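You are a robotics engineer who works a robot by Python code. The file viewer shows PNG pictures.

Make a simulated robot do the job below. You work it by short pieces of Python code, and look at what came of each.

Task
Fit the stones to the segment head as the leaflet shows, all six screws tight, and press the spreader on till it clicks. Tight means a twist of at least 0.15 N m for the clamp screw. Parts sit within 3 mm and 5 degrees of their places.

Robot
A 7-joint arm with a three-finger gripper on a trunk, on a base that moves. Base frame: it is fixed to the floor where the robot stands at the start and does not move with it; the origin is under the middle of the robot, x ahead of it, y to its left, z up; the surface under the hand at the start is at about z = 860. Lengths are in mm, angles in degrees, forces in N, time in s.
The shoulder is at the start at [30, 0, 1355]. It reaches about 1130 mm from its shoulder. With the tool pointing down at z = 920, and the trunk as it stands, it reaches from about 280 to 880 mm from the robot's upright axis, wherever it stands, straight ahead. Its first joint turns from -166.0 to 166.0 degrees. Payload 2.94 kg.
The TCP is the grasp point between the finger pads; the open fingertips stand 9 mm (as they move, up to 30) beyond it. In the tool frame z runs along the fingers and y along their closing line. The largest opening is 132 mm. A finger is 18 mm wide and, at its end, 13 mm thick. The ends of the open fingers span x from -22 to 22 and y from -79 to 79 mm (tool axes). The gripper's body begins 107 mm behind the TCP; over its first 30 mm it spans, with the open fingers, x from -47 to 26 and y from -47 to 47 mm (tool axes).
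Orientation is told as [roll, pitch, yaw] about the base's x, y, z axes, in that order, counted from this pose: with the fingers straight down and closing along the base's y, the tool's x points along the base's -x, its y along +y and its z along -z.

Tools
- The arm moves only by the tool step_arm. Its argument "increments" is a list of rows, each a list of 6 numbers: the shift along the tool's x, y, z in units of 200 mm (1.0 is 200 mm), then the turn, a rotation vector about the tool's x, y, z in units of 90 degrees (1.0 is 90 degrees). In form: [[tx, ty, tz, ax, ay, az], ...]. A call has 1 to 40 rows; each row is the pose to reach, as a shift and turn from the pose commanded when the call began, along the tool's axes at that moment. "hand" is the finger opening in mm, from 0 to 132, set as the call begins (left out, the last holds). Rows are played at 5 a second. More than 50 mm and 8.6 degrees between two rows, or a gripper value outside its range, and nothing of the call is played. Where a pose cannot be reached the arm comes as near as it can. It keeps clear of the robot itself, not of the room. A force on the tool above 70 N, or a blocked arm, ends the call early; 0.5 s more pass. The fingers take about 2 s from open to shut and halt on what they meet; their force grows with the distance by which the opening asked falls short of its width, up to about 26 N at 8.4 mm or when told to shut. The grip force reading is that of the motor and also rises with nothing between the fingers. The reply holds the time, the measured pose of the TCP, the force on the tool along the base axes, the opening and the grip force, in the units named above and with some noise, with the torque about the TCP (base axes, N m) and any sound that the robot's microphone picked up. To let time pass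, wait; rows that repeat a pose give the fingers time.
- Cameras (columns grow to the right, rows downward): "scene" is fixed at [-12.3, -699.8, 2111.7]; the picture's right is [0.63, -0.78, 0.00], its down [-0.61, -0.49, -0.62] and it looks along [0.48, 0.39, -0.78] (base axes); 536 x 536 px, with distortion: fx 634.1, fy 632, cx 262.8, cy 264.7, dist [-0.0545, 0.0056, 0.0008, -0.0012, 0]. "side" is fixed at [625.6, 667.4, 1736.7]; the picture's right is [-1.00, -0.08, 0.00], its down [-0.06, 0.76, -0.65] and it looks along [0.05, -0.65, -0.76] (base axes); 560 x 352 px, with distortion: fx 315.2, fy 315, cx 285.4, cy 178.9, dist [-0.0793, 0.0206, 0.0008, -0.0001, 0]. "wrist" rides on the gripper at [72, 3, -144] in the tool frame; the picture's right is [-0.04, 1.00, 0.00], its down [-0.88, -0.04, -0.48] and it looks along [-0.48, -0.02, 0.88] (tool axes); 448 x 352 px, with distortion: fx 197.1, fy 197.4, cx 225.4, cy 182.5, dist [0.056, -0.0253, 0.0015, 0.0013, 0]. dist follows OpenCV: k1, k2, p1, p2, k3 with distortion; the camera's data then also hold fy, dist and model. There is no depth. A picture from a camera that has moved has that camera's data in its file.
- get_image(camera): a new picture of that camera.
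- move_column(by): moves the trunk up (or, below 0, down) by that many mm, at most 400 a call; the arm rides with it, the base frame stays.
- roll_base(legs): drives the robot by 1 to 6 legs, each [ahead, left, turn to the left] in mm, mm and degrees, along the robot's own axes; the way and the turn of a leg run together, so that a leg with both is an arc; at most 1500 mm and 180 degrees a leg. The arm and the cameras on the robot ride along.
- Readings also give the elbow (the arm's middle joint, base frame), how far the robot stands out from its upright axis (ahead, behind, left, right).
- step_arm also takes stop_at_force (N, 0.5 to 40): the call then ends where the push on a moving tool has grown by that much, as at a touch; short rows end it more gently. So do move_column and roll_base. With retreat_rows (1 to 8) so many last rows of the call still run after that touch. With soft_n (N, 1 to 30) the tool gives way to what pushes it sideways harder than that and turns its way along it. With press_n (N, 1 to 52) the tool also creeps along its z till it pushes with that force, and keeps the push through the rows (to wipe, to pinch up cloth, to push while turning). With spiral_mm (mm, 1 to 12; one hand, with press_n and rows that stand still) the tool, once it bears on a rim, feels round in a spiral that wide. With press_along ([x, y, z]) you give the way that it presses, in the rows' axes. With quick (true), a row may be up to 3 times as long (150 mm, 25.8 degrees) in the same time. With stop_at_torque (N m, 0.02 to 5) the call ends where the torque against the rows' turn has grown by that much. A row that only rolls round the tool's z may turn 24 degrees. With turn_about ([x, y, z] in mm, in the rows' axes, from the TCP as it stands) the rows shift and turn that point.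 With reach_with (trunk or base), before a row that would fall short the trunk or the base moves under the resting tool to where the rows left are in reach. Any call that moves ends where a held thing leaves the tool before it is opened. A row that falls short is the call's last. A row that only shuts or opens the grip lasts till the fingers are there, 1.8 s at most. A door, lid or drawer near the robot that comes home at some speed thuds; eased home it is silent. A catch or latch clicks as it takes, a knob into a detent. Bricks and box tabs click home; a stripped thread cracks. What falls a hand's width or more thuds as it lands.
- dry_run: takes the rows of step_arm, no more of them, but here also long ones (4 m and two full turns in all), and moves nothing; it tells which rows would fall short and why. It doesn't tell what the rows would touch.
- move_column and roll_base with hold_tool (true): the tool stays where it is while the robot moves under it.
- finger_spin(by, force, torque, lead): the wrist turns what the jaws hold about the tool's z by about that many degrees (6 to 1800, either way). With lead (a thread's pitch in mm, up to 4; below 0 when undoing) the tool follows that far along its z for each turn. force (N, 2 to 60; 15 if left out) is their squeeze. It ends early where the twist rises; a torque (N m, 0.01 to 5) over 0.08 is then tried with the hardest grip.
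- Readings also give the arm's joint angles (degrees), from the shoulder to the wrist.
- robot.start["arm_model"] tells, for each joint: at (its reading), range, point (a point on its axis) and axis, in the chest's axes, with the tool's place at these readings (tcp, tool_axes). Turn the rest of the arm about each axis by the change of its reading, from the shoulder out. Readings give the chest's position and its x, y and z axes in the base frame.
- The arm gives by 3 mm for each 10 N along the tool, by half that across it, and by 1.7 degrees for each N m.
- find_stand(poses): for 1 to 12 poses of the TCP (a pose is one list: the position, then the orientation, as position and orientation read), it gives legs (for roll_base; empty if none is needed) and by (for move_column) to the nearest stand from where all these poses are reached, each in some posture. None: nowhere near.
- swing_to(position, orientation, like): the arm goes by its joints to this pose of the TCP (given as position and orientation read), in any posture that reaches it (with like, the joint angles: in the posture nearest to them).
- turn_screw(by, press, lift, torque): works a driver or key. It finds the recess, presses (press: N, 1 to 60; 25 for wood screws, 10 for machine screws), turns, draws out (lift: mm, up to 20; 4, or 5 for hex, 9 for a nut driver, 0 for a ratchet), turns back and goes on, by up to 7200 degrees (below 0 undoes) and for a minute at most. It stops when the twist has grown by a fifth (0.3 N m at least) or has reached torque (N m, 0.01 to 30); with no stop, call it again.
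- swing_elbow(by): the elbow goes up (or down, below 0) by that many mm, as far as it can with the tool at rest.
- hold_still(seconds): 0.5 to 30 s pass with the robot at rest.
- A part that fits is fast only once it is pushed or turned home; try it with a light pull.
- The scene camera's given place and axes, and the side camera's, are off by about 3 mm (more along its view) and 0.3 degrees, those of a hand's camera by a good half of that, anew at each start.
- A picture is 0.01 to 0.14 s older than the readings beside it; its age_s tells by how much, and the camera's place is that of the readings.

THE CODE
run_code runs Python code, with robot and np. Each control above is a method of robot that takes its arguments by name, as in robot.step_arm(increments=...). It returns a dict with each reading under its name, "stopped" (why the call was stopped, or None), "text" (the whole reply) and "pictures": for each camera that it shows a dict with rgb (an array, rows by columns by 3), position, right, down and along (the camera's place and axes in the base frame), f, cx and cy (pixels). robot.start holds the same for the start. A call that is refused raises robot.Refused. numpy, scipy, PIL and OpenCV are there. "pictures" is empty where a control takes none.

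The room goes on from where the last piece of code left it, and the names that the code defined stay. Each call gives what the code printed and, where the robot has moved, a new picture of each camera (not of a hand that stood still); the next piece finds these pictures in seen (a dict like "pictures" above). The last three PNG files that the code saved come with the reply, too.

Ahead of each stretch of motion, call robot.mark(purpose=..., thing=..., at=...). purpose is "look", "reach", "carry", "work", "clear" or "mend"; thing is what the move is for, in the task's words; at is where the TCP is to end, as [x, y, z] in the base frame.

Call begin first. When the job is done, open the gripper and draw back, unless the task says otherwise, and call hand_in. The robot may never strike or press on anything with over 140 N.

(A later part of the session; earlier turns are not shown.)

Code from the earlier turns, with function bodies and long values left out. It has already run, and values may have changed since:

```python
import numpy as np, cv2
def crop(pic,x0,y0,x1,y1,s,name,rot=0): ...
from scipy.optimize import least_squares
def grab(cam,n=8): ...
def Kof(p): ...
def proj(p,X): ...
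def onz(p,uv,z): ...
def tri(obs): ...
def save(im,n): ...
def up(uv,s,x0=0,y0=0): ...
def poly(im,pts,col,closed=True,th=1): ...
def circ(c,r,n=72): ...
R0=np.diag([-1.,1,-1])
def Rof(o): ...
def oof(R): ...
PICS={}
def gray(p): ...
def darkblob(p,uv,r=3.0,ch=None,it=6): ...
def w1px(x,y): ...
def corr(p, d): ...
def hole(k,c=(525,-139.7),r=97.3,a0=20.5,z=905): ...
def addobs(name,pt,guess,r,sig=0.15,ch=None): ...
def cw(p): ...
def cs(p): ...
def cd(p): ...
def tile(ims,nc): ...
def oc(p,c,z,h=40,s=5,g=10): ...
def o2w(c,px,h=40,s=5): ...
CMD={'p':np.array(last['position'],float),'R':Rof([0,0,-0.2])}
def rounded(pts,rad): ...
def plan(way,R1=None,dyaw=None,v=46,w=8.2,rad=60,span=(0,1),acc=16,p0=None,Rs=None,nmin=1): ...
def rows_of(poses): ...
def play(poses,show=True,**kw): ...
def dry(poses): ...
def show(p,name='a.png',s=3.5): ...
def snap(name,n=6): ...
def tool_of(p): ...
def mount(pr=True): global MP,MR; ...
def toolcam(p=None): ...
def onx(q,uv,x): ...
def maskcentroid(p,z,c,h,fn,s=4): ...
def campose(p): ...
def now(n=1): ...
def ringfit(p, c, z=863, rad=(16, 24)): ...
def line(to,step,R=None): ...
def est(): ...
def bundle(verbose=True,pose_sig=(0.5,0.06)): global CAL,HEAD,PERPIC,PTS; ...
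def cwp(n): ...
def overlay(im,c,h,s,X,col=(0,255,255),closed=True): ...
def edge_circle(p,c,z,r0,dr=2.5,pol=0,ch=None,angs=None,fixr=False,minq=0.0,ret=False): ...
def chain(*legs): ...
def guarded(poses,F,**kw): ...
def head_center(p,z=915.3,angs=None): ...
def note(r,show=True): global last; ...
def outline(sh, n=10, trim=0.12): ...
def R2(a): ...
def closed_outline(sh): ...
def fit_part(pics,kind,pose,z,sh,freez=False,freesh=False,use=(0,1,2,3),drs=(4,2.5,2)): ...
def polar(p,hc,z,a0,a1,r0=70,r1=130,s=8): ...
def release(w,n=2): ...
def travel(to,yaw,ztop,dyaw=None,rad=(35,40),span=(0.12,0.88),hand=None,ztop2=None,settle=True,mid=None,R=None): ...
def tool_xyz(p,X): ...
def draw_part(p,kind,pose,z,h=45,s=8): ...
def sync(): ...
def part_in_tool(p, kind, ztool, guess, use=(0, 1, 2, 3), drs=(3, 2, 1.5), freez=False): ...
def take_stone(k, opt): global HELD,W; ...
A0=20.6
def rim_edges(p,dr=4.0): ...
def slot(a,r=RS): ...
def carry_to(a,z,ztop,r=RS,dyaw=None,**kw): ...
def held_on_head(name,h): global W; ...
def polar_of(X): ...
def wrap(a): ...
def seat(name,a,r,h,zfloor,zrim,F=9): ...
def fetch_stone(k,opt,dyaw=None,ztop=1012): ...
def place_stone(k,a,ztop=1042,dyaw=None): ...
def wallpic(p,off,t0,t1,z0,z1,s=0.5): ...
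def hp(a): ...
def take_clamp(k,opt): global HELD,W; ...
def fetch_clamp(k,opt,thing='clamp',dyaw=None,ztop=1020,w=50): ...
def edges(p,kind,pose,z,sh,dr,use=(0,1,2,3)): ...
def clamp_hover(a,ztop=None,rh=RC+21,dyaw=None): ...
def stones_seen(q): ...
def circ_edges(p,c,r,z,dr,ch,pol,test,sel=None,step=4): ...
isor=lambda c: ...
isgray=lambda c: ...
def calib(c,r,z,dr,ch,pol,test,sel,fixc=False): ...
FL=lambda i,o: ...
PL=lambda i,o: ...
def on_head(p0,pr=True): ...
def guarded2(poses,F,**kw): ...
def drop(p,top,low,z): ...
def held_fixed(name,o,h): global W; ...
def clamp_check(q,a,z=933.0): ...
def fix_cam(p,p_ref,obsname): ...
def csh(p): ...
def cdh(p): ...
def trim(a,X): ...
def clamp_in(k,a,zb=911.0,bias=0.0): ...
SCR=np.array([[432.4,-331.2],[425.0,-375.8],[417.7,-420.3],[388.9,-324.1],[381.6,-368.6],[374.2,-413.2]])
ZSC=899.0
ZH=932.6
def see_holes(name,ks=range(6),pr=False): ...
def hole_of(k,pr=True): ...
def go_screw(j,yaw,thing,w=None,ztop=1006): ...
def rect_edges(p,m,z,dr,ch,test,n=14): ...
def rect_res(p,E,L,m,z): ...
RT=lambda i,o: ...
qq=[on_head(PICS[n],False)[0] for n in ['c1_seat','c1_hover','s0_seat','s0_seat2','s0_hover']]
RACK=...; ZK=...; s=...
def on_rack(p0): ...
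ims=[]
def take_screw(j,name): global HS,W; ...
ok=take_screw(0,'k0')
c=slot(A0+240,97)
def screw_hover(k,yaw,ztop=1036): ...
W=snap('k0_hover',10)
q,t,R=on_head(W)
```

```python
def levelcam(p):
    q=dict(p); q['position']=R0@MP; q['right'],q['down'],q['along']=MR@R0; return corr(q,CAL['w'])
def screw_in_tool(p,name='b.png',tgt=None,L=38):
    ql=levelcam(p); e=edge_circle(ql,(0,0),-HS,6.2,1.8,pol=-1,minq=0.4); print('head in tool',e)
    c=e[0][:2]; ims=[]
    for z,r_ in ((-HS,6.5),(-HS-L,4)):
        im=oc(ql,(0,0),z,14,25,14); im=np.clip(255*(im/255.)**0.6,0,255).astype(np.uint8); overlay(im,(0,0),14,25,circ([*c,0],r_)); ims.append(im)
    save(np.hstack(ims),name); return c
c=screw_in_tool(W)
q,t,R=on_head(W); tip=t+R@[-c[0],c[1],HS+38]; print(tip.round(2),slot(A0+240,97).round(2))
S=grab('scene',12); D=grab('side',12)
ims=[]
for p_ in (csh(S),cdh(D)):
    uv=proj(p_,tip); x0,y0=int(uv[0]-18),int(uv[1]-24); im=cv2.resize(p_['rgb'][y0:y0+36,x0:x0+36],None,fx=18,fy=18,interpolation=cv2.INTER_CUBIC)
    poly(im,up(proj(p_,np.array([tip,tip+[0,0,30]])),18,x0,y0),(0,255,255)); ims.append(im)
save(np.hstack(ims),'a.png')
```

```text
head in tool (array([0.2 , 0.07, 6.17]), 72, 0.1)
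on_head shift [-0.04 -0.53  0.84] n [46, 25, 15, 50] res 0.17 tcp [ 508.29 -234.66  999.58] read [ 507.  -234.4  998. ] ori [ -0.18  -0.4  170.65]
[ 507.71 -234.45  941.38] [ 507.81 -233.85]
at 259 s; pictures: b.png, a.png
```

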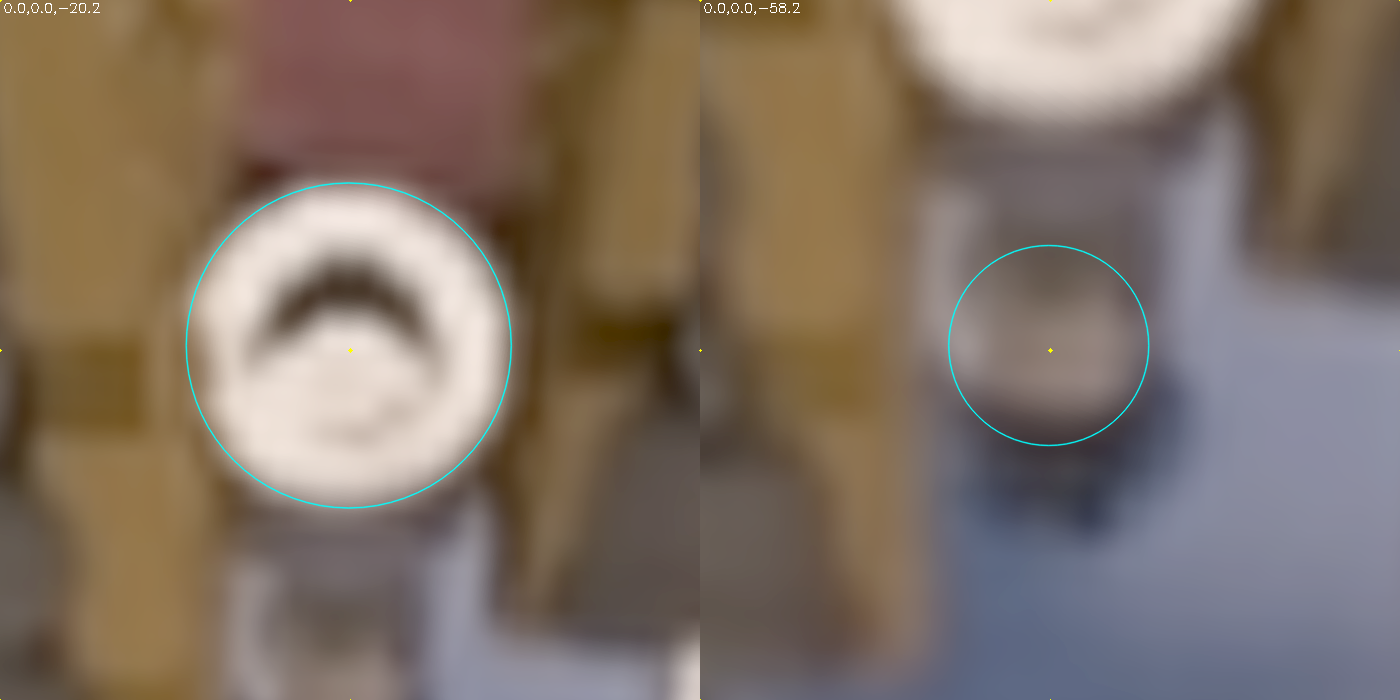

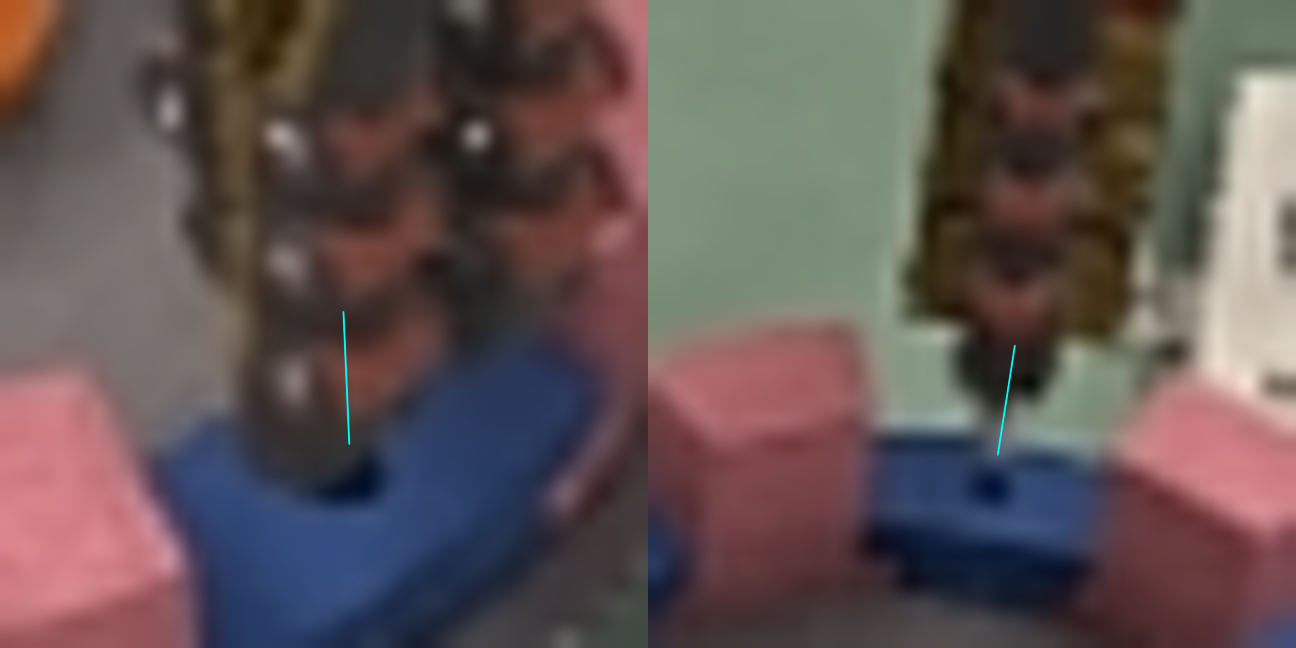

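```python
def screw_down(tip,tgt,name,F=4):
    global W
    x,y=CMD['p'][:2]+tgt-tip[:2]; z0=CMD['p'][2]-tip[2]
    r=guarded(chain(([x,y,z0+936],2.8),([x,y,z0+929],1.8),([x,y,z0+914],3.8),([x,y,z0+905],1.5)),F)
    W=snap(name,8); q,t,R=on_head(W); c=screw_in_tool(W); tip=t+R@[-c[0],c[1],HS+38]; print('tip',tip.round(2),'vs',tgt.round(2))
    return tip
tip=screw_down(tip,np.array([507.7,-234.2]),'k0_down'); crop(W,175,115,275,200,12,'a.png',2)
```

```text
t 261.9 pos [508.1, -232.4, 965.6] ori [0.1, -0.3, 170.7] F [-2.5, -0.9, -2.9] mF None T [-0.01, 0.06, 0.02] w 11.2 g 15.1 stop stopped in row 14: the force on the tool changed by as much   
on_head shift [ 0.6  -0.42  0.74] n [27, 36, 14, 44] res 0.17 tcp [ 507.97 -234.2   966.54] read [ 508.1 -232.4  965.6] ori [ 4.0000e-02 -2.2000e-01  1.7068e+02]
head in tool (array([0.22, 0.03, 6.16]), 72, 0.05)
tip [ 507.52 -234.2   908.34] vs [ 507.7 -234.2]
at 262 s; pictures: scene, wrist, side, b.png, a.png
```

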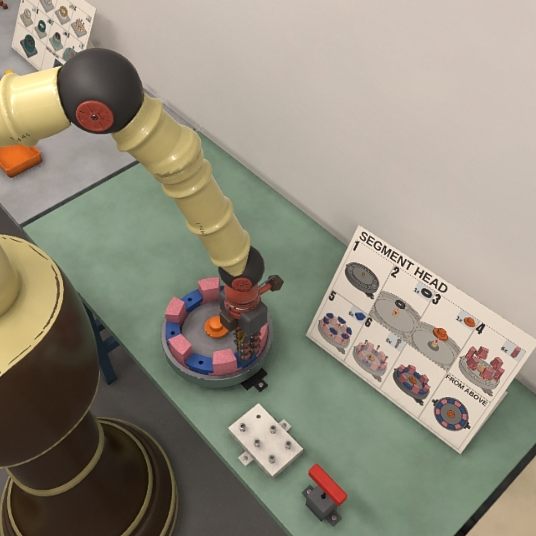

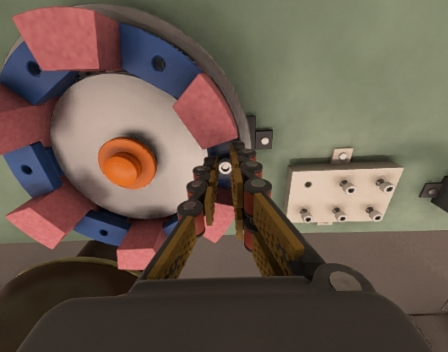

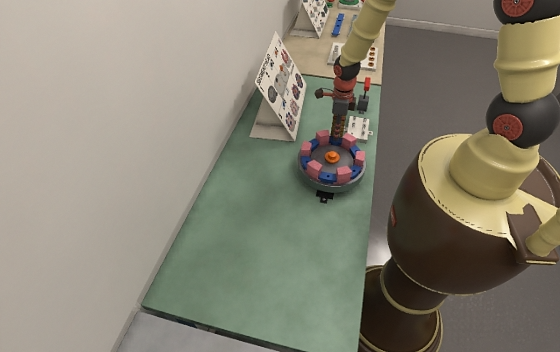

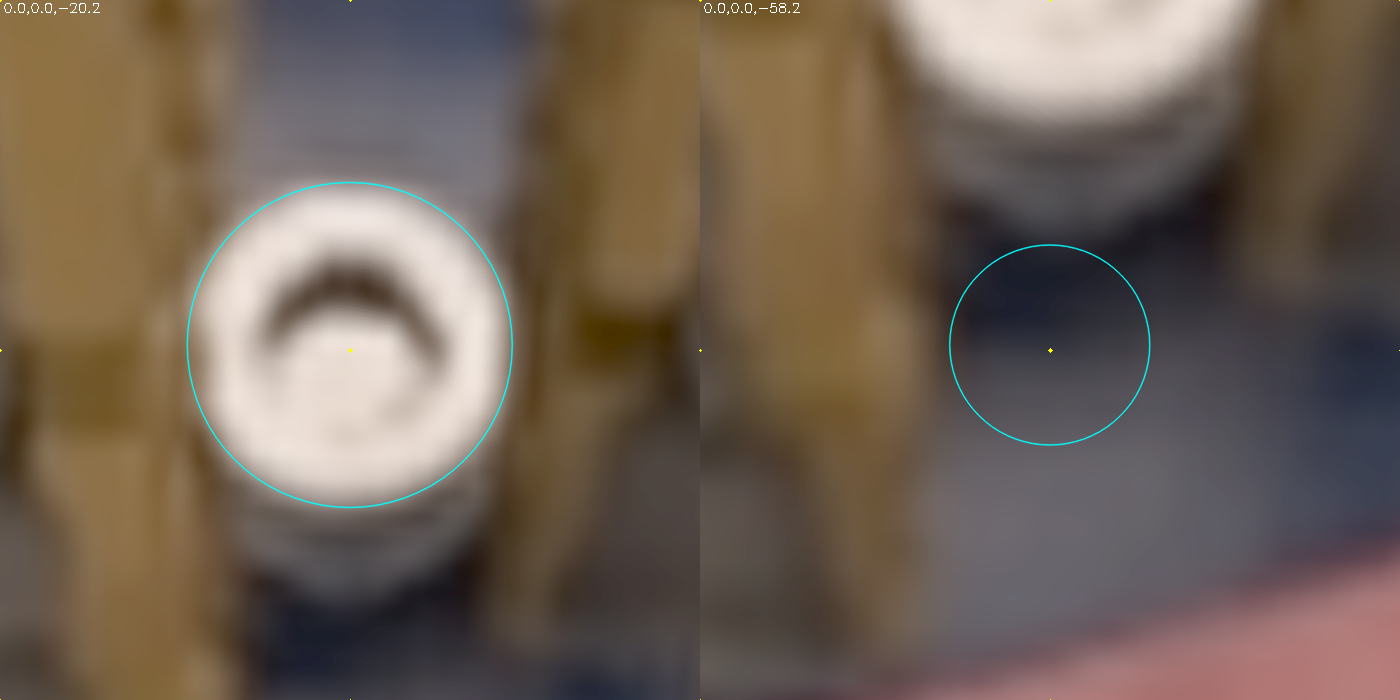

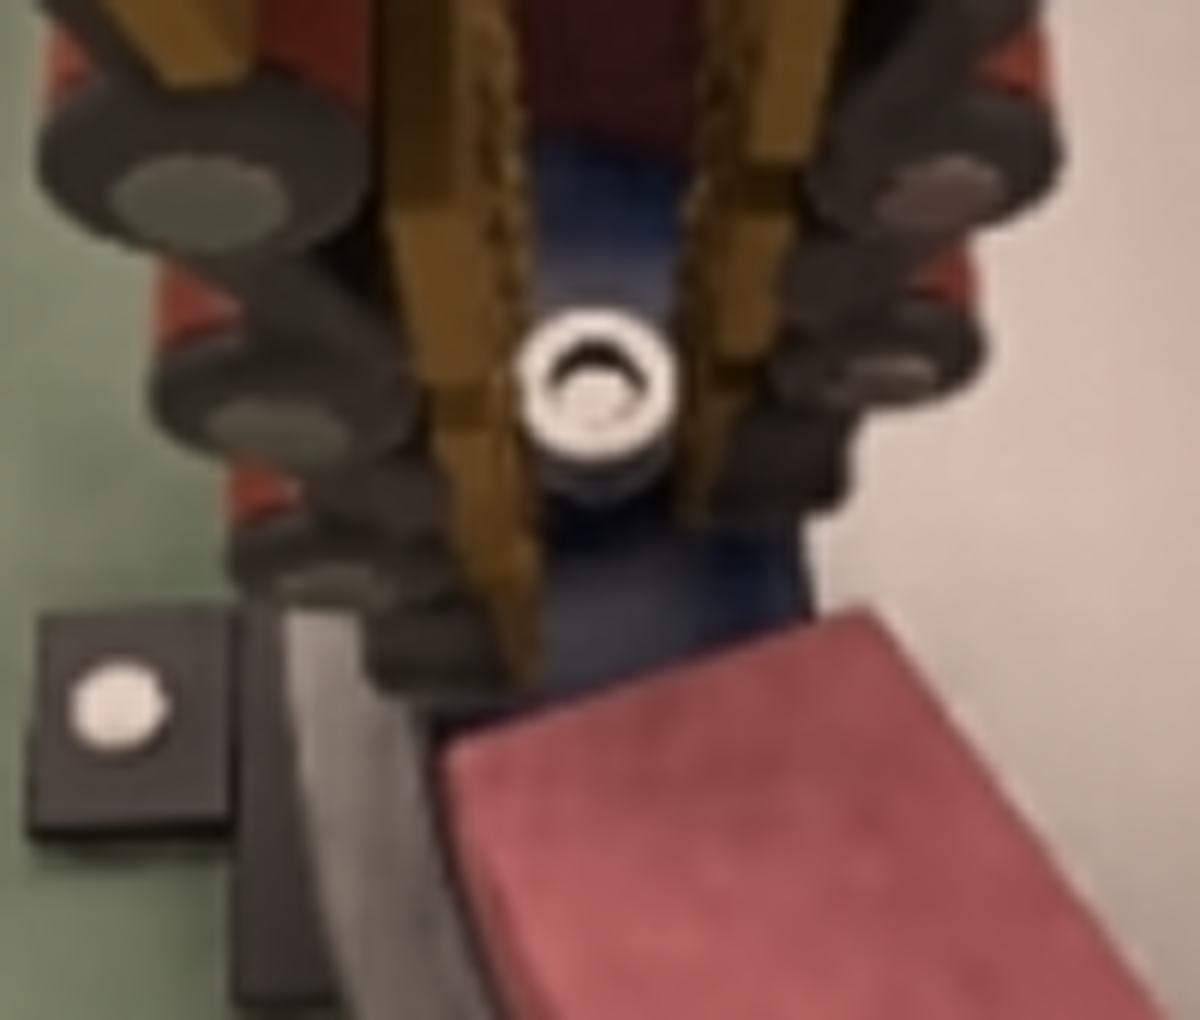

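```python
SCREWTOP={4:tip+[0,0,38]}
def do_screw(j,ypick,k,yplace,name):
    global W
    go_screw(j,ypick,'clamp screw',w=24,ztop=1008)
    if not take_screw(j,name): print('grip failed'); return None
    screw_hover(k,yplace)
    W=snap(name+'_hover',10); see_holes(name+'_hover',[i for i in range(6) if i not in SCREWTOP and i!=k],pr=True)
    c=screw_in_tool(W,'c.png'); q,t,R=on_head(W); tip=t+R@[-c[0],c[1]-0.15,HS+38]; tgt=hole_of(k)*0.6+slot(A0+60*k,97)*0.4
    print('tip',tip.round(2),'target',tgt.round(2))
    if np.linalg.norm(c)>1.2 or np.linalg.norm(tip[:2]-tgt)>4: return None
    tip=screw_down(tip,tgt,name+'_down'); crop(W,175,115,275,200,10,'a.png',2)
    if tip[2]<912: SCREWTOP[k]=tip+[0,0,38]
    return tip
print(do_screw(1,-189.4,5,-129.4,'k1'))
```

```text
t 263.1 pos [509.9, -232.8, 968.8] ori [0.1, -0.3, 170.7] F [-0.1, 0.6, 0.0] mF [-0.89, -0.24, -0.27] T [-0.02, 0.0, -0.03] w 23.5 g 0.0 stop   
t 265.4 pos [424.2, -374.9, 941.7] ori [0.1, -0.3, 170.7] F [0.7, 0.3, 0.0] mF None T [0.0, 0.01, -0.01] w 23.5 g 0.1 stop   
on_rack [-0.31  0.78  1.26] [13, 3, 14, 10] 0.1 tcp [ 425.17 -376.08  942.41] read [ 424.2 -374.9  941.7]
t 267.1 pos [424.9, -372.9, 917.1] ori [0.1, -0.3, 170.7] F [-0.7, 0.6, 0.6] mF None T [0.0, 0.0, 0.01] w 23.5 g 0.1 stop   
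on_rack [-0.07  0.14  0.74] [10, 3, 12, 13] 0.1 tcp [ 424.79 -375.72  918.39] read [ 424.9 -372.9  917.1]
screw in tool [ 0.22  0.04 -0.  ] ztop 19.39
t 268.7 pos [424.9, -372.6, 917.6] ori [0.0, -0.4, 170.7] F [-0.6, -0.6, -0.6] mF [0.03, -0.19, -0.08] T [-0.01, 0.0, -0.01] w 11.1 g 13.9 stop   
on_rack [-0.3   0.5   0.11] [10, 2, 14, 14] 0.1 tcp [ 424.59 -375.03  918.23] read [ 424.9 -372.6  917.6]
screw in tool [ 0.53  0.7  -0.  ] ztop 19.23
hole 5 [-0.35 -0.5 ] 932.63 3
t 272.2 pos [598.5, -199.9, 997.0] ori [-0.3, -0.3, -129.4] F [0.6, -0.2, -0.9] mF None T [0.01, -0.02, -0.02] w 11.1 g 13.7 stop   
k1_hover 0 [-0.03 -0.83] 5.14
k1_hover 1 [-0.15  0.15] 5.01
k1_hover 2 [0.54 1.38] 4.61
k1_hover 3 [ 0.31 -0.9 ] 4.48
head in tool (array([ 0.52, -0.14,  6.21]), 72, 0.15)
on_head shift [0.01 1.41 1.12] n [53, 23, 51] res 0.2 tcp [ 599.28 -200.85  998.61] read [ 598.5 -199.9  997. ] ori [  -0.26   -0.27 -129.45]
hole 5 [-0.35 -0.5 ] 932.63 3
tip [ 598.36 -201.11  941.39] target [ 598.4  -200.02]
t 275.9 pos [598.3, -199.6, 963.7] ori [-0.2, -0.3, -129.4] F [-0.5, -2.5, -0.4] mF None T [-0.06, 0.0, 0.0] w 11.1 g 13.6 stop stopped in row 16: the force on the tool changed by as much   
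on_head shift [0.02 0.53 1.31] n [21, 42, 12, 43] res 0.14 tcp [ 599.12 -199.9   964.58] read [ 598.3 -199.6  963.7] ori [  -0.21   -0.26 -129.42]
head in tool (array([ 0.69, -0.13,  6.22]), 72, 0.15)
tip [ 598.25 -200.41  907.36] vs [ 598.4  -200.02]
[ 598.24895491 -200.41303145  907.35578538]
at 276 s; pictures: scene, wrist, side, c.png, b.png, a.png
```

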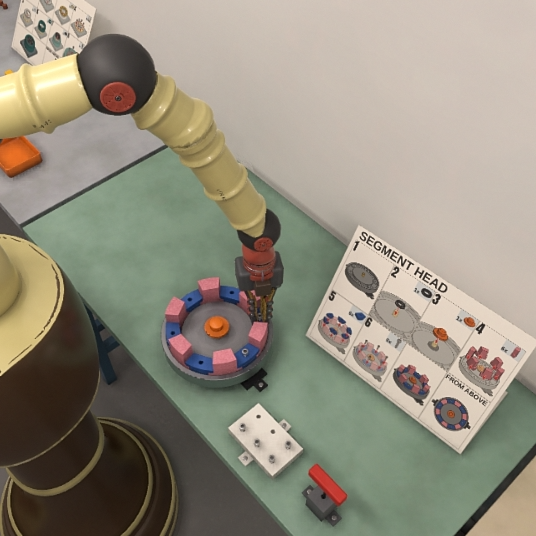

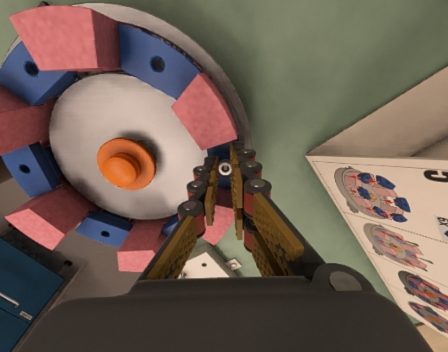

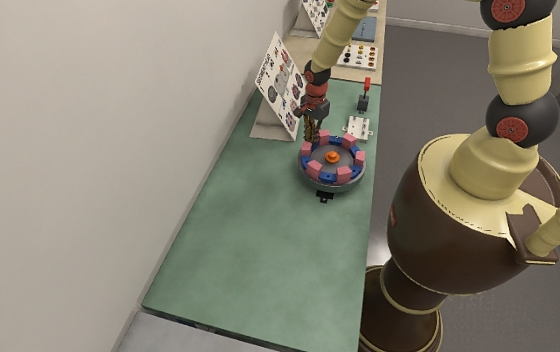

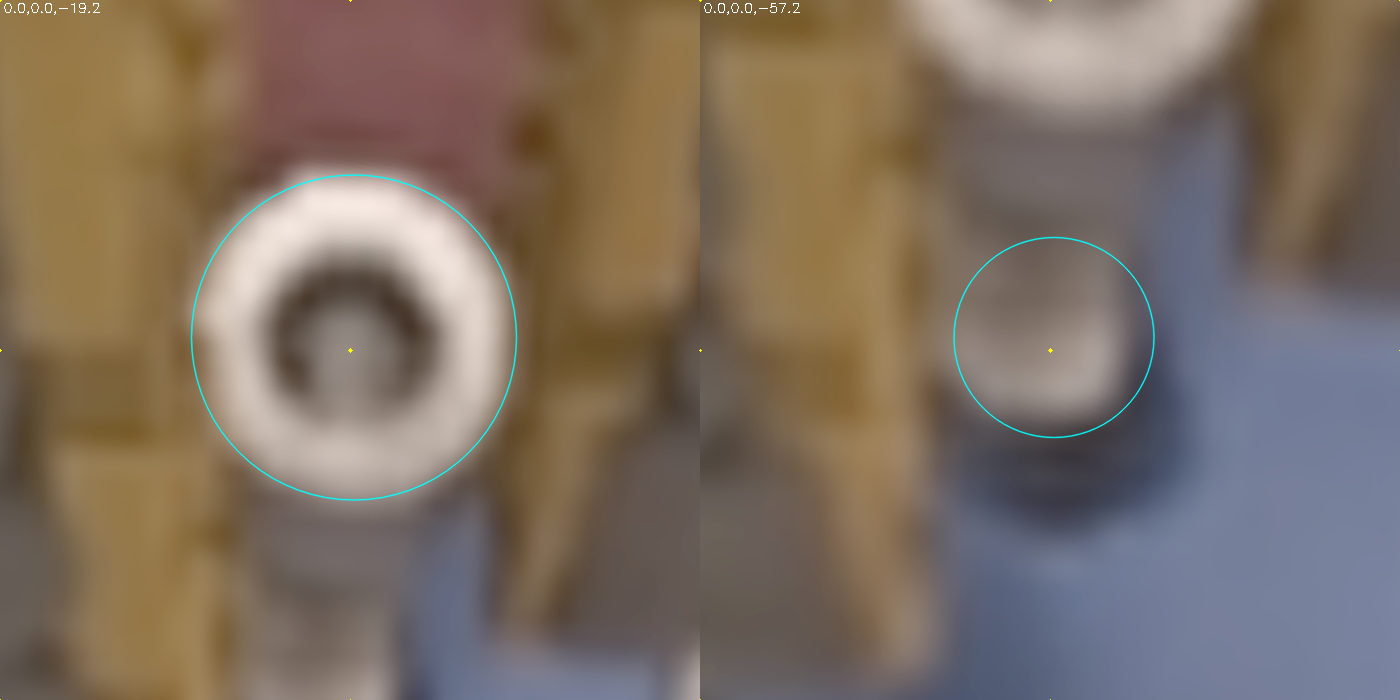

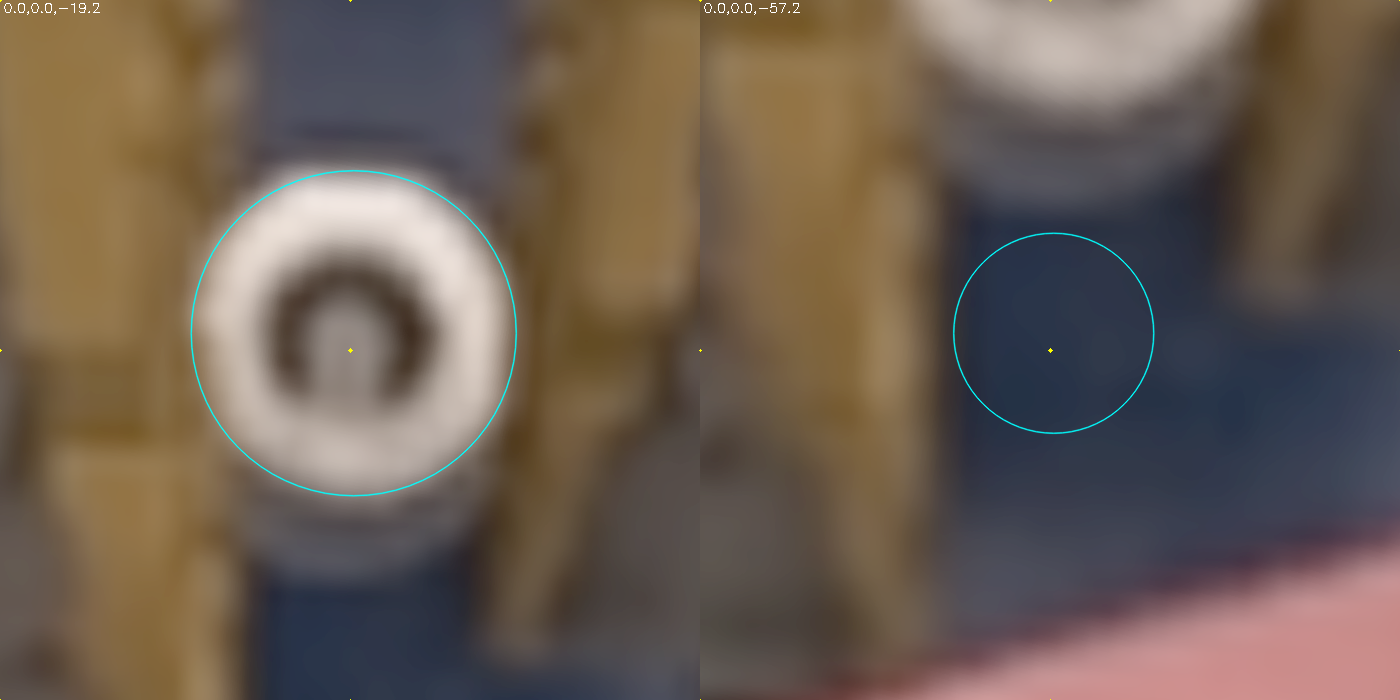

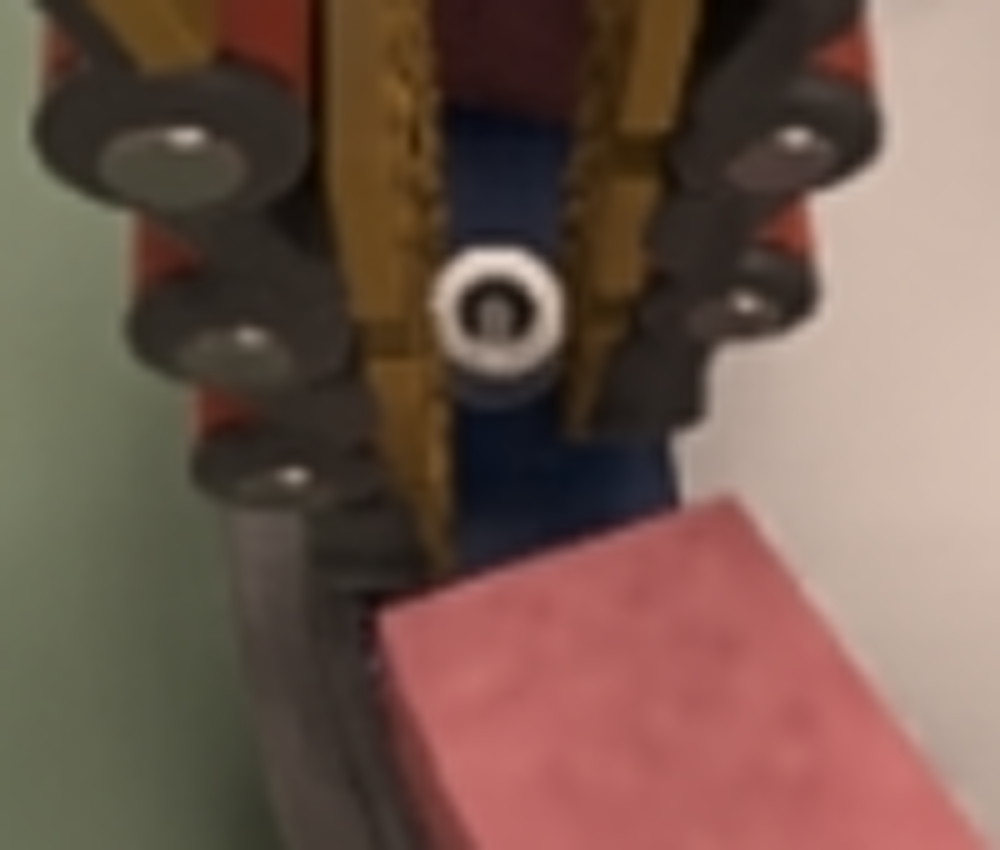

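```python
print(do_screw(2,-99.4,0,-69.4,'k2'))
```

```text
t 277.0 pos [597.8, -197.9, 962.9] ori [-0.3, -0.3, -129.4] F [0.0, -0.8, 0.7] mF [0.04, -1.18, -0.22] T [0.01, -0.01, -0.03] w 24.3 g 0.1 stop   
t 280.0 pos [416.7, -420.1, 943.7] ori [-0.2, 0.1, -99.5] F [1.0, 0.1, 0.0] mF None T [-0.02, 0.01, 0.0] w 24.3 g 0.1 stop   
on_rack [-0.5   1.01  1.45] [9, 13, 14, 7] 0.15 tcp [ 418.35 -420.26  945.12] read [ 416.7 -420.1  943.7]
t 281.9 pos [417.4, -420.1, 916.3] ori [-0.1, 0.0, -99.5] F [-0.4, -0.3, 0.4] mF None T [0.03, -0.02, -0.02] w 22.8 g 0.1 stop   
on_rack [-2.99  0.76  0.42] [8, 13, 14, 7] 0.11 tcp [ 417.09 -420.27  917.44] read [ 417.4 -420.1  916.3]
screw in tool [0.07 0.61 0.  ] ztop 18.44
t 284.3 pos [417.4, -420.2, 916.7] ori [-0.3, 0.1, -99.4] F [0.2, 0.2, 0.4] mF [0.13, 0.08, 0.13] T [0.02, -0.02, -0.03] w 11.2 g 14.3 stop   
on_rack [-0.63  0.89  1.38] [8, 13, 14, 7] 0.14 tcp [ 417.25 -420.52  917.74] read [ 417.4 -420.2  916.7]
screw in tool [ 0.29  0.4  -0.  ] ztop 18.74
hole 0 [-0.13 -0.92] 932.78 4
t 288.0 pos [613.1, -103.6, 998.0] ori [0.0, 0.1, -69.5] F [1.0, -0.1, -0.7] mF None T [0.0, -0.01, -0.01] w 11.2 g 14.2 stop   
k2_hover 1 [-0.15  0.03] 4.96
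k2_hover 2 [0.52 1.47] 5.01
k2_hover 3 [ 0.25 -0.95] 4.96
head in tool (array([0.2 , 0.36, 6.68]), 37, 0.1)
on_head shift [-0.96  0.98  1.2 ] n [44, 25, 12, 47] res 0.15 tcp [ 615.3  -104.13  998.87] read [ 613.1 -103.6  998. ] ori [ 5.00e-02  4.00e-02 -6.95e+01]
hole 0 [-0.13 -0.92] 932.78 4
tip [ 615.6  -104.19  942.13] target [ 614.37 -104.57]
t 291.8 pos [612.4, -103.9, 963.3] ori [0.1, 0.1, -69.5] F [2.8, 1.9, -1.4] mF None T [0.07, -0.08, -0.01] w 11.2 g 14.2 stop stopped in row 16: the force on the tool changed by as much   
on_head shift [-1.27  1.33 -0.28] n [22, 28, 11, 37] res 0.14 tcp [ 614.14 -103.87  964.01] read [ 612.4 -103.9  963.3] ori [ 2.200e-01 -5.000e-02 -6.953e+01]
head in tool (array([0.29, 0.39, 6.67]), 38, 0.1)
tip [ 614.83 -103.97  907.27] vs [ 614.37 -104.57]
[ 614.83493519 -103.97425952  907.27225975]
at 292 s; pictures: scene, wrist, side, c.png, b.png, a.png
```

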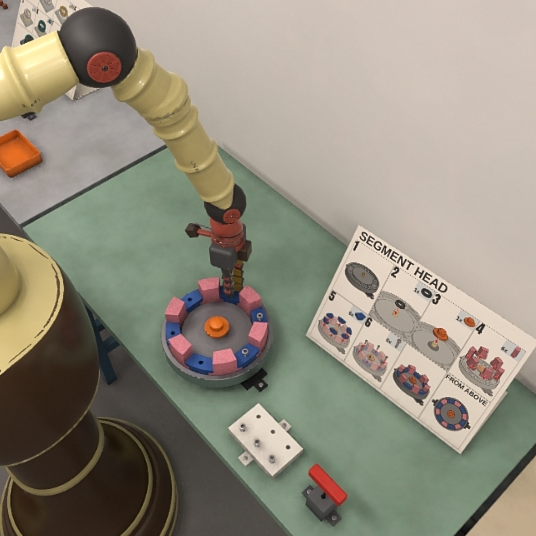

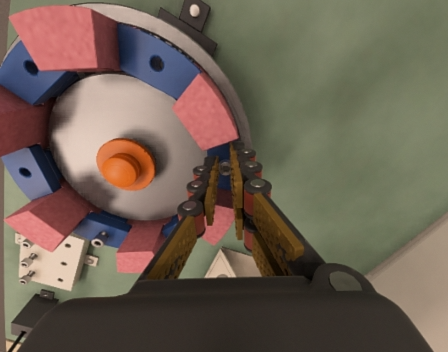

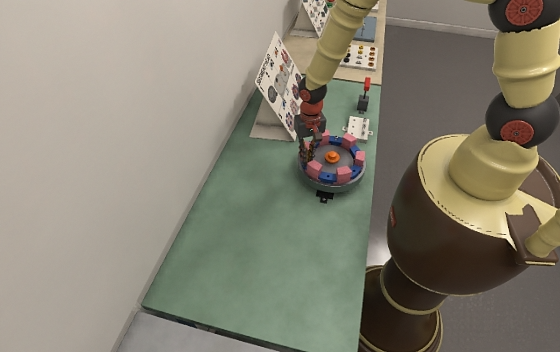

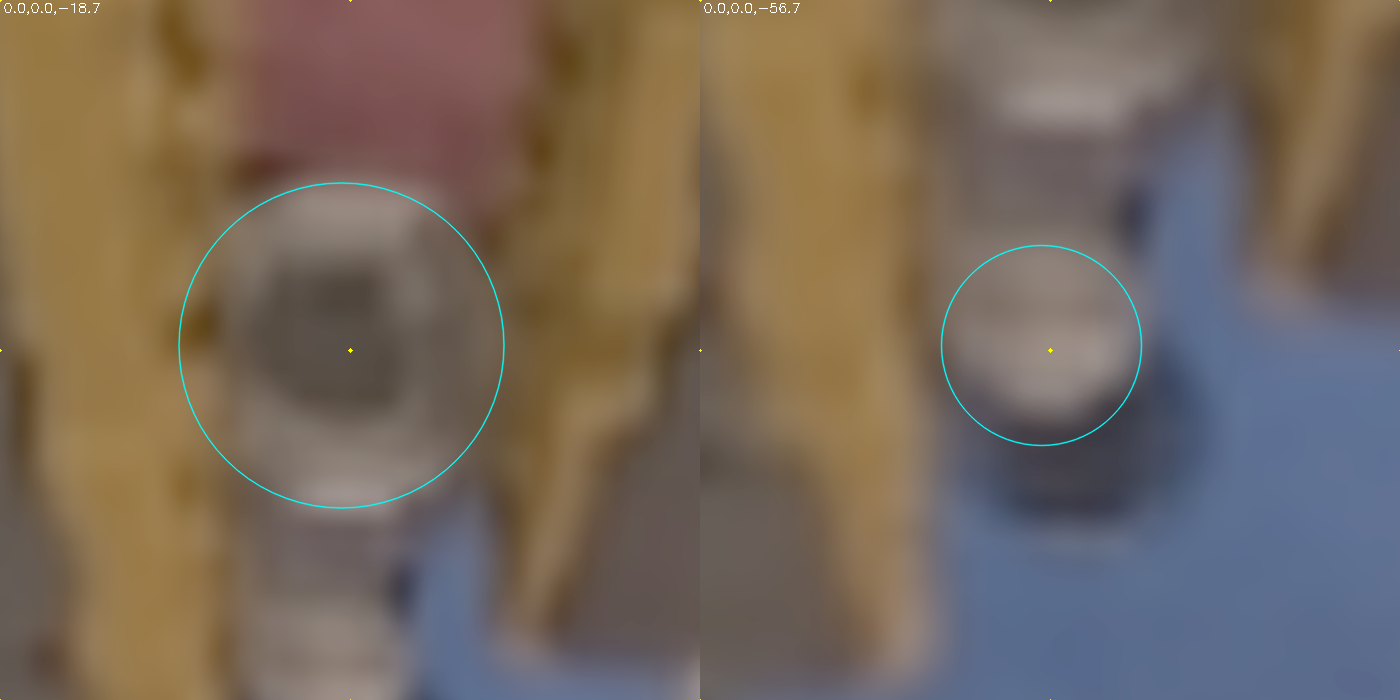

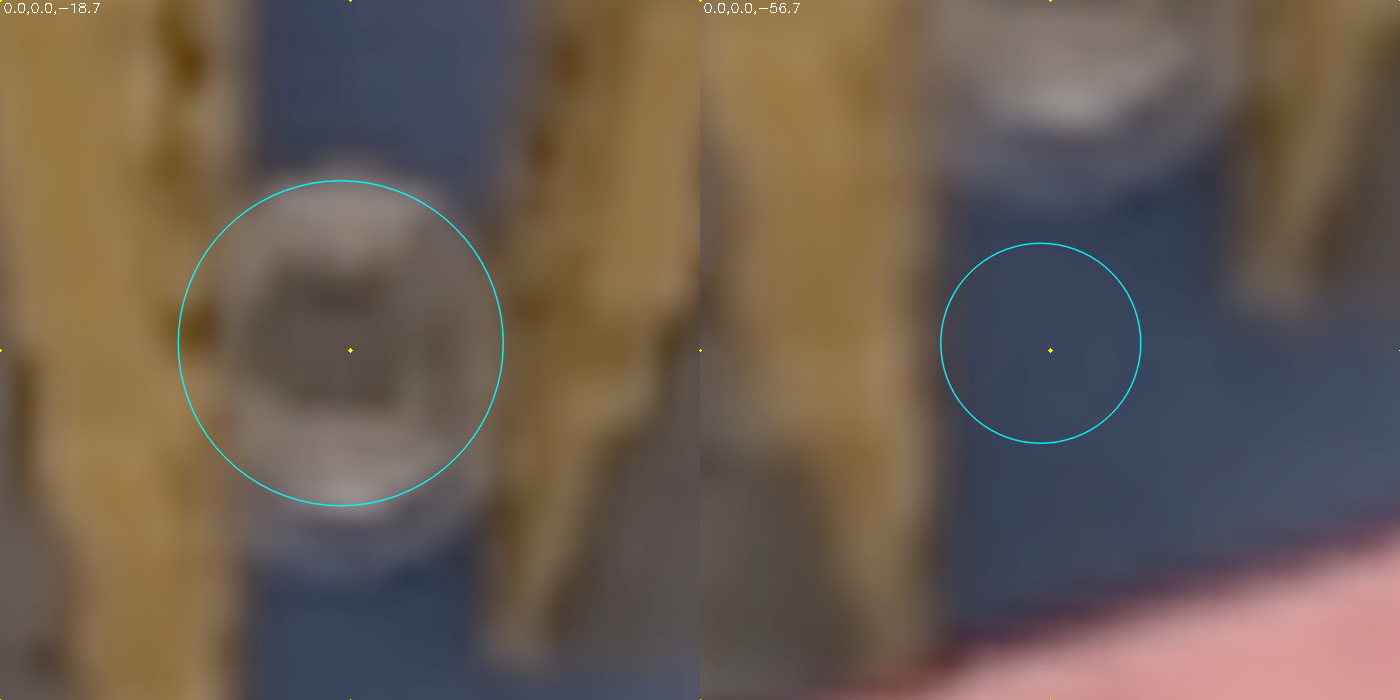

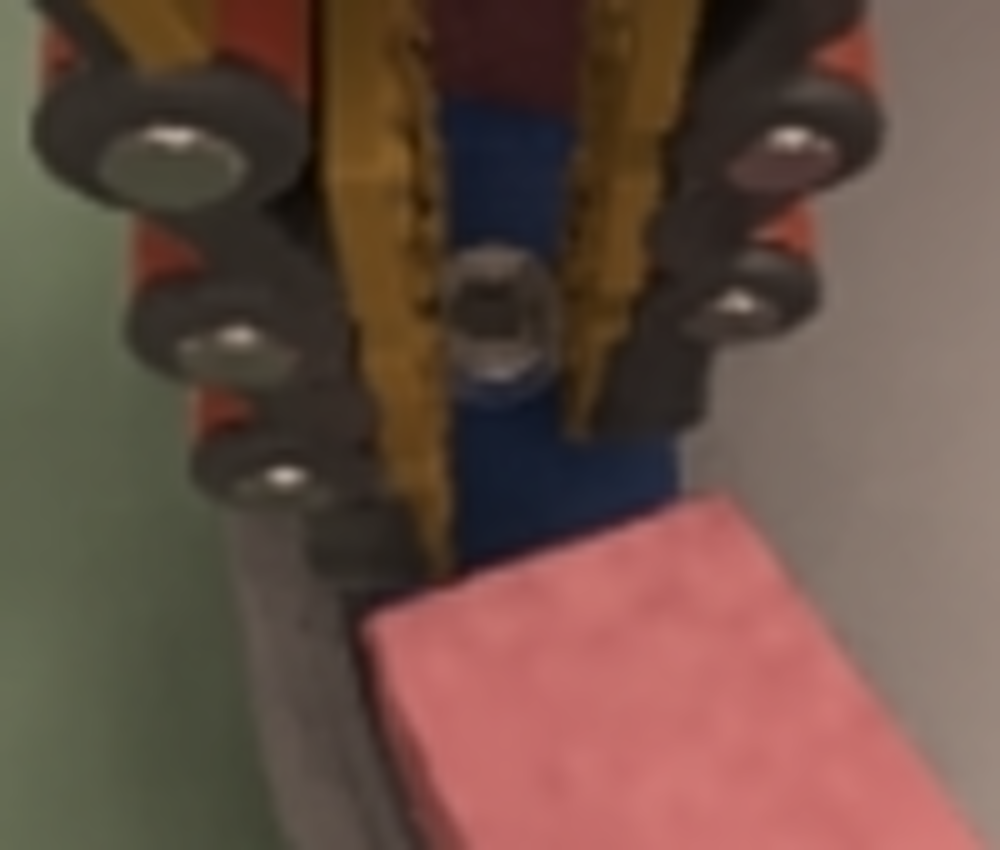

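```python
import inspect
print(CMD['p'],oof(CMD['R']))
print(SCR, SCREWTOP)
print(last['text'])
```

```text
[ 613.14004437 -104.94964311  963.79512024] [  0.    0.  -69.4]
[[ 432.4 -331.2]
 [ 425.  -375.8]
 [ 417.7 -420.3]
 [ 388.9 -324.1]
 [ 381.6 -368.6]
 [ 374.2 -413.2]] {4: array([ 507.52259841, -234.19861993,  946.34471526]), 5: array([ 598.24895491, -200.41303145,  945.35578538]), 0: array([ 614.83493519, -103.97425952,  945.27225975])}
clock: 291.8
position: [612.4, -103.9, 963.3]
orientation: [0.1, 0.1, -69.5]
wrist_force: [2.8, 1.9, -1.4]
torque: [0.07, -0.08, -0.01]
gripper_width: 11.2
grasp_force: 14.2
joint angles: [29.9, 24.0, 42.9, 94.0, 0.7, 18.8, 38.8]
elbow: [454.1, -19.7, 1609.9]
joints allow a turn about the tool's z of: [130.0, -210.0]
trunk travel left (down, up): [-421.0, 119.0]
robot x, y, heading: [153.8, 139.0, -0.1]
stands out: [522.0, 295.0, 272.0, 305.0]
chest position: [160.8, 138.5, 1356.4]
chest axes: [[1.0, -0.0035, -0.0049], [0.0035, 1.0, 0.0011], [0.0049, -0.0011, 1.0]]
stopped in row 16: the force on the tool changed by as much as was asked; the commanded pose now lies on the row's line, as far along as the tool got
at 292 s; pictures: none, as the robot has not moved
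```

```python
tip=do_screw(3,-9.4,1,-9.4,'k3'); print(tip)
```

```text
t 292.8 pos [610.2, -104.0, 963.5] ori [0.1, 0.1, -69.5] F [0.2, 0.7, 0.4] mF [1.22, 0.34, -0.34] T [0.0, 0.0, 0.01] w 23.8 g 0.0 stop   
t 295.7 pos [389.2, -324.2, 943.3] ori [-0.1, 0.2, -9.5] F [-0.6, -0.2, -0.1] mF None T [-0.03, -0.02, 0.01] w 23.8 g 0.0 stop   
on_rack [-0.8  -0.41 -0.15] [9, 14, 1, 14] 0.14 tcp [ 388.98 -324.28  943.94] read [ 389.2 -324.2  943.3]
t 297.4 pos [390.0, -324.1, 917.1] ori [-0.1, 0.2, -9.5] F [1.5, -0.1, -0.8] mF None T [-0.01, 0.01, 0.02] w 23.8 g 0.0 stop   
on_rack [-1.78 -1.36  0.69] [9, 13, 0, 14] 0.1 tcp [ 388.8  -324.72  917.56] read [ 390.  -324.1  917.1]
screw in tool [ 0.01  0.63 -0.  ] ztop 18.56
t 298.8 pos [389.8, -323.6, 917.4] ori [-0.1, 0.3, -9.5] F [0.3, 0.5, 0.1] mF [0.03, 0.13, -0.04] T [0.0, 0.01, 0.03] w 11.2 g 13.9 stop   
on_rack [-1.73 -1.25  0.6 ] [9, 12, 2, 14] 0.09 tcp [ 388.62 -324.2   917.79] read [ 389.8 -323.6  917.4]
screw in tool [-0.26  0.15 -0.  ] ztop 18.79
hole 1 [ 0.24 -0.12] 932.78 5
t 302.1 pos [539.3, -42.8, 998.4] ori [-0.1, 0.3, -9.5] F [-0.2, -0.3, 0.1] mF None T [0.0, 0.0, -0.01] w 11.2 g 13.8 stop   
k3_hover 2 [0.36 1.28] 4.99
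k3_hover 3 [ 0.39 -1.05] 4.94
head in tool (array([-0.23,  0.34,  6.67]), 46, 0.16)
on_head shift [0.61 0.96 1.77] n [47, 45, 24, 13] res 0.15 tcp [539.67 -42.38 999.34] read [539.3 -42.8 998.4] ori [-0.11  0.3  -9.45]
hole 1 [ 0.24 -0.12] 932.78 5
tip [539.17 -42.22 942.54] target [539.64 -42.52]
t 305.7 pos [538.0, -42.4, 965.3] ori [-0.1, 0.5, -9.5] F [-1.7, -0.8, -2.3] mF None T [-0.03, 0.04, -0.02] w 11.2 g 14.3 stop stopped in row 16: the force on the tool changed by as much   
on_head shift [-0.3   1.74  0.96] n [28, 41, 24, 3] res 0.08 tcp [539.47 -42.16 965.09] read [538.  -42.4 965.3] ori [-0.12  0.24 -9.53]
head in tool (array([-0.23,  0.25,  6.59]), 52, 0.1)
tip [539.02 -41.95 908.3 ] vs [539.64 -42.52]
[539.02356052 -41.95147926 908.29659179]
at 306 s; pictures: scene, wrist, side, c.png, b.png, a.png
```

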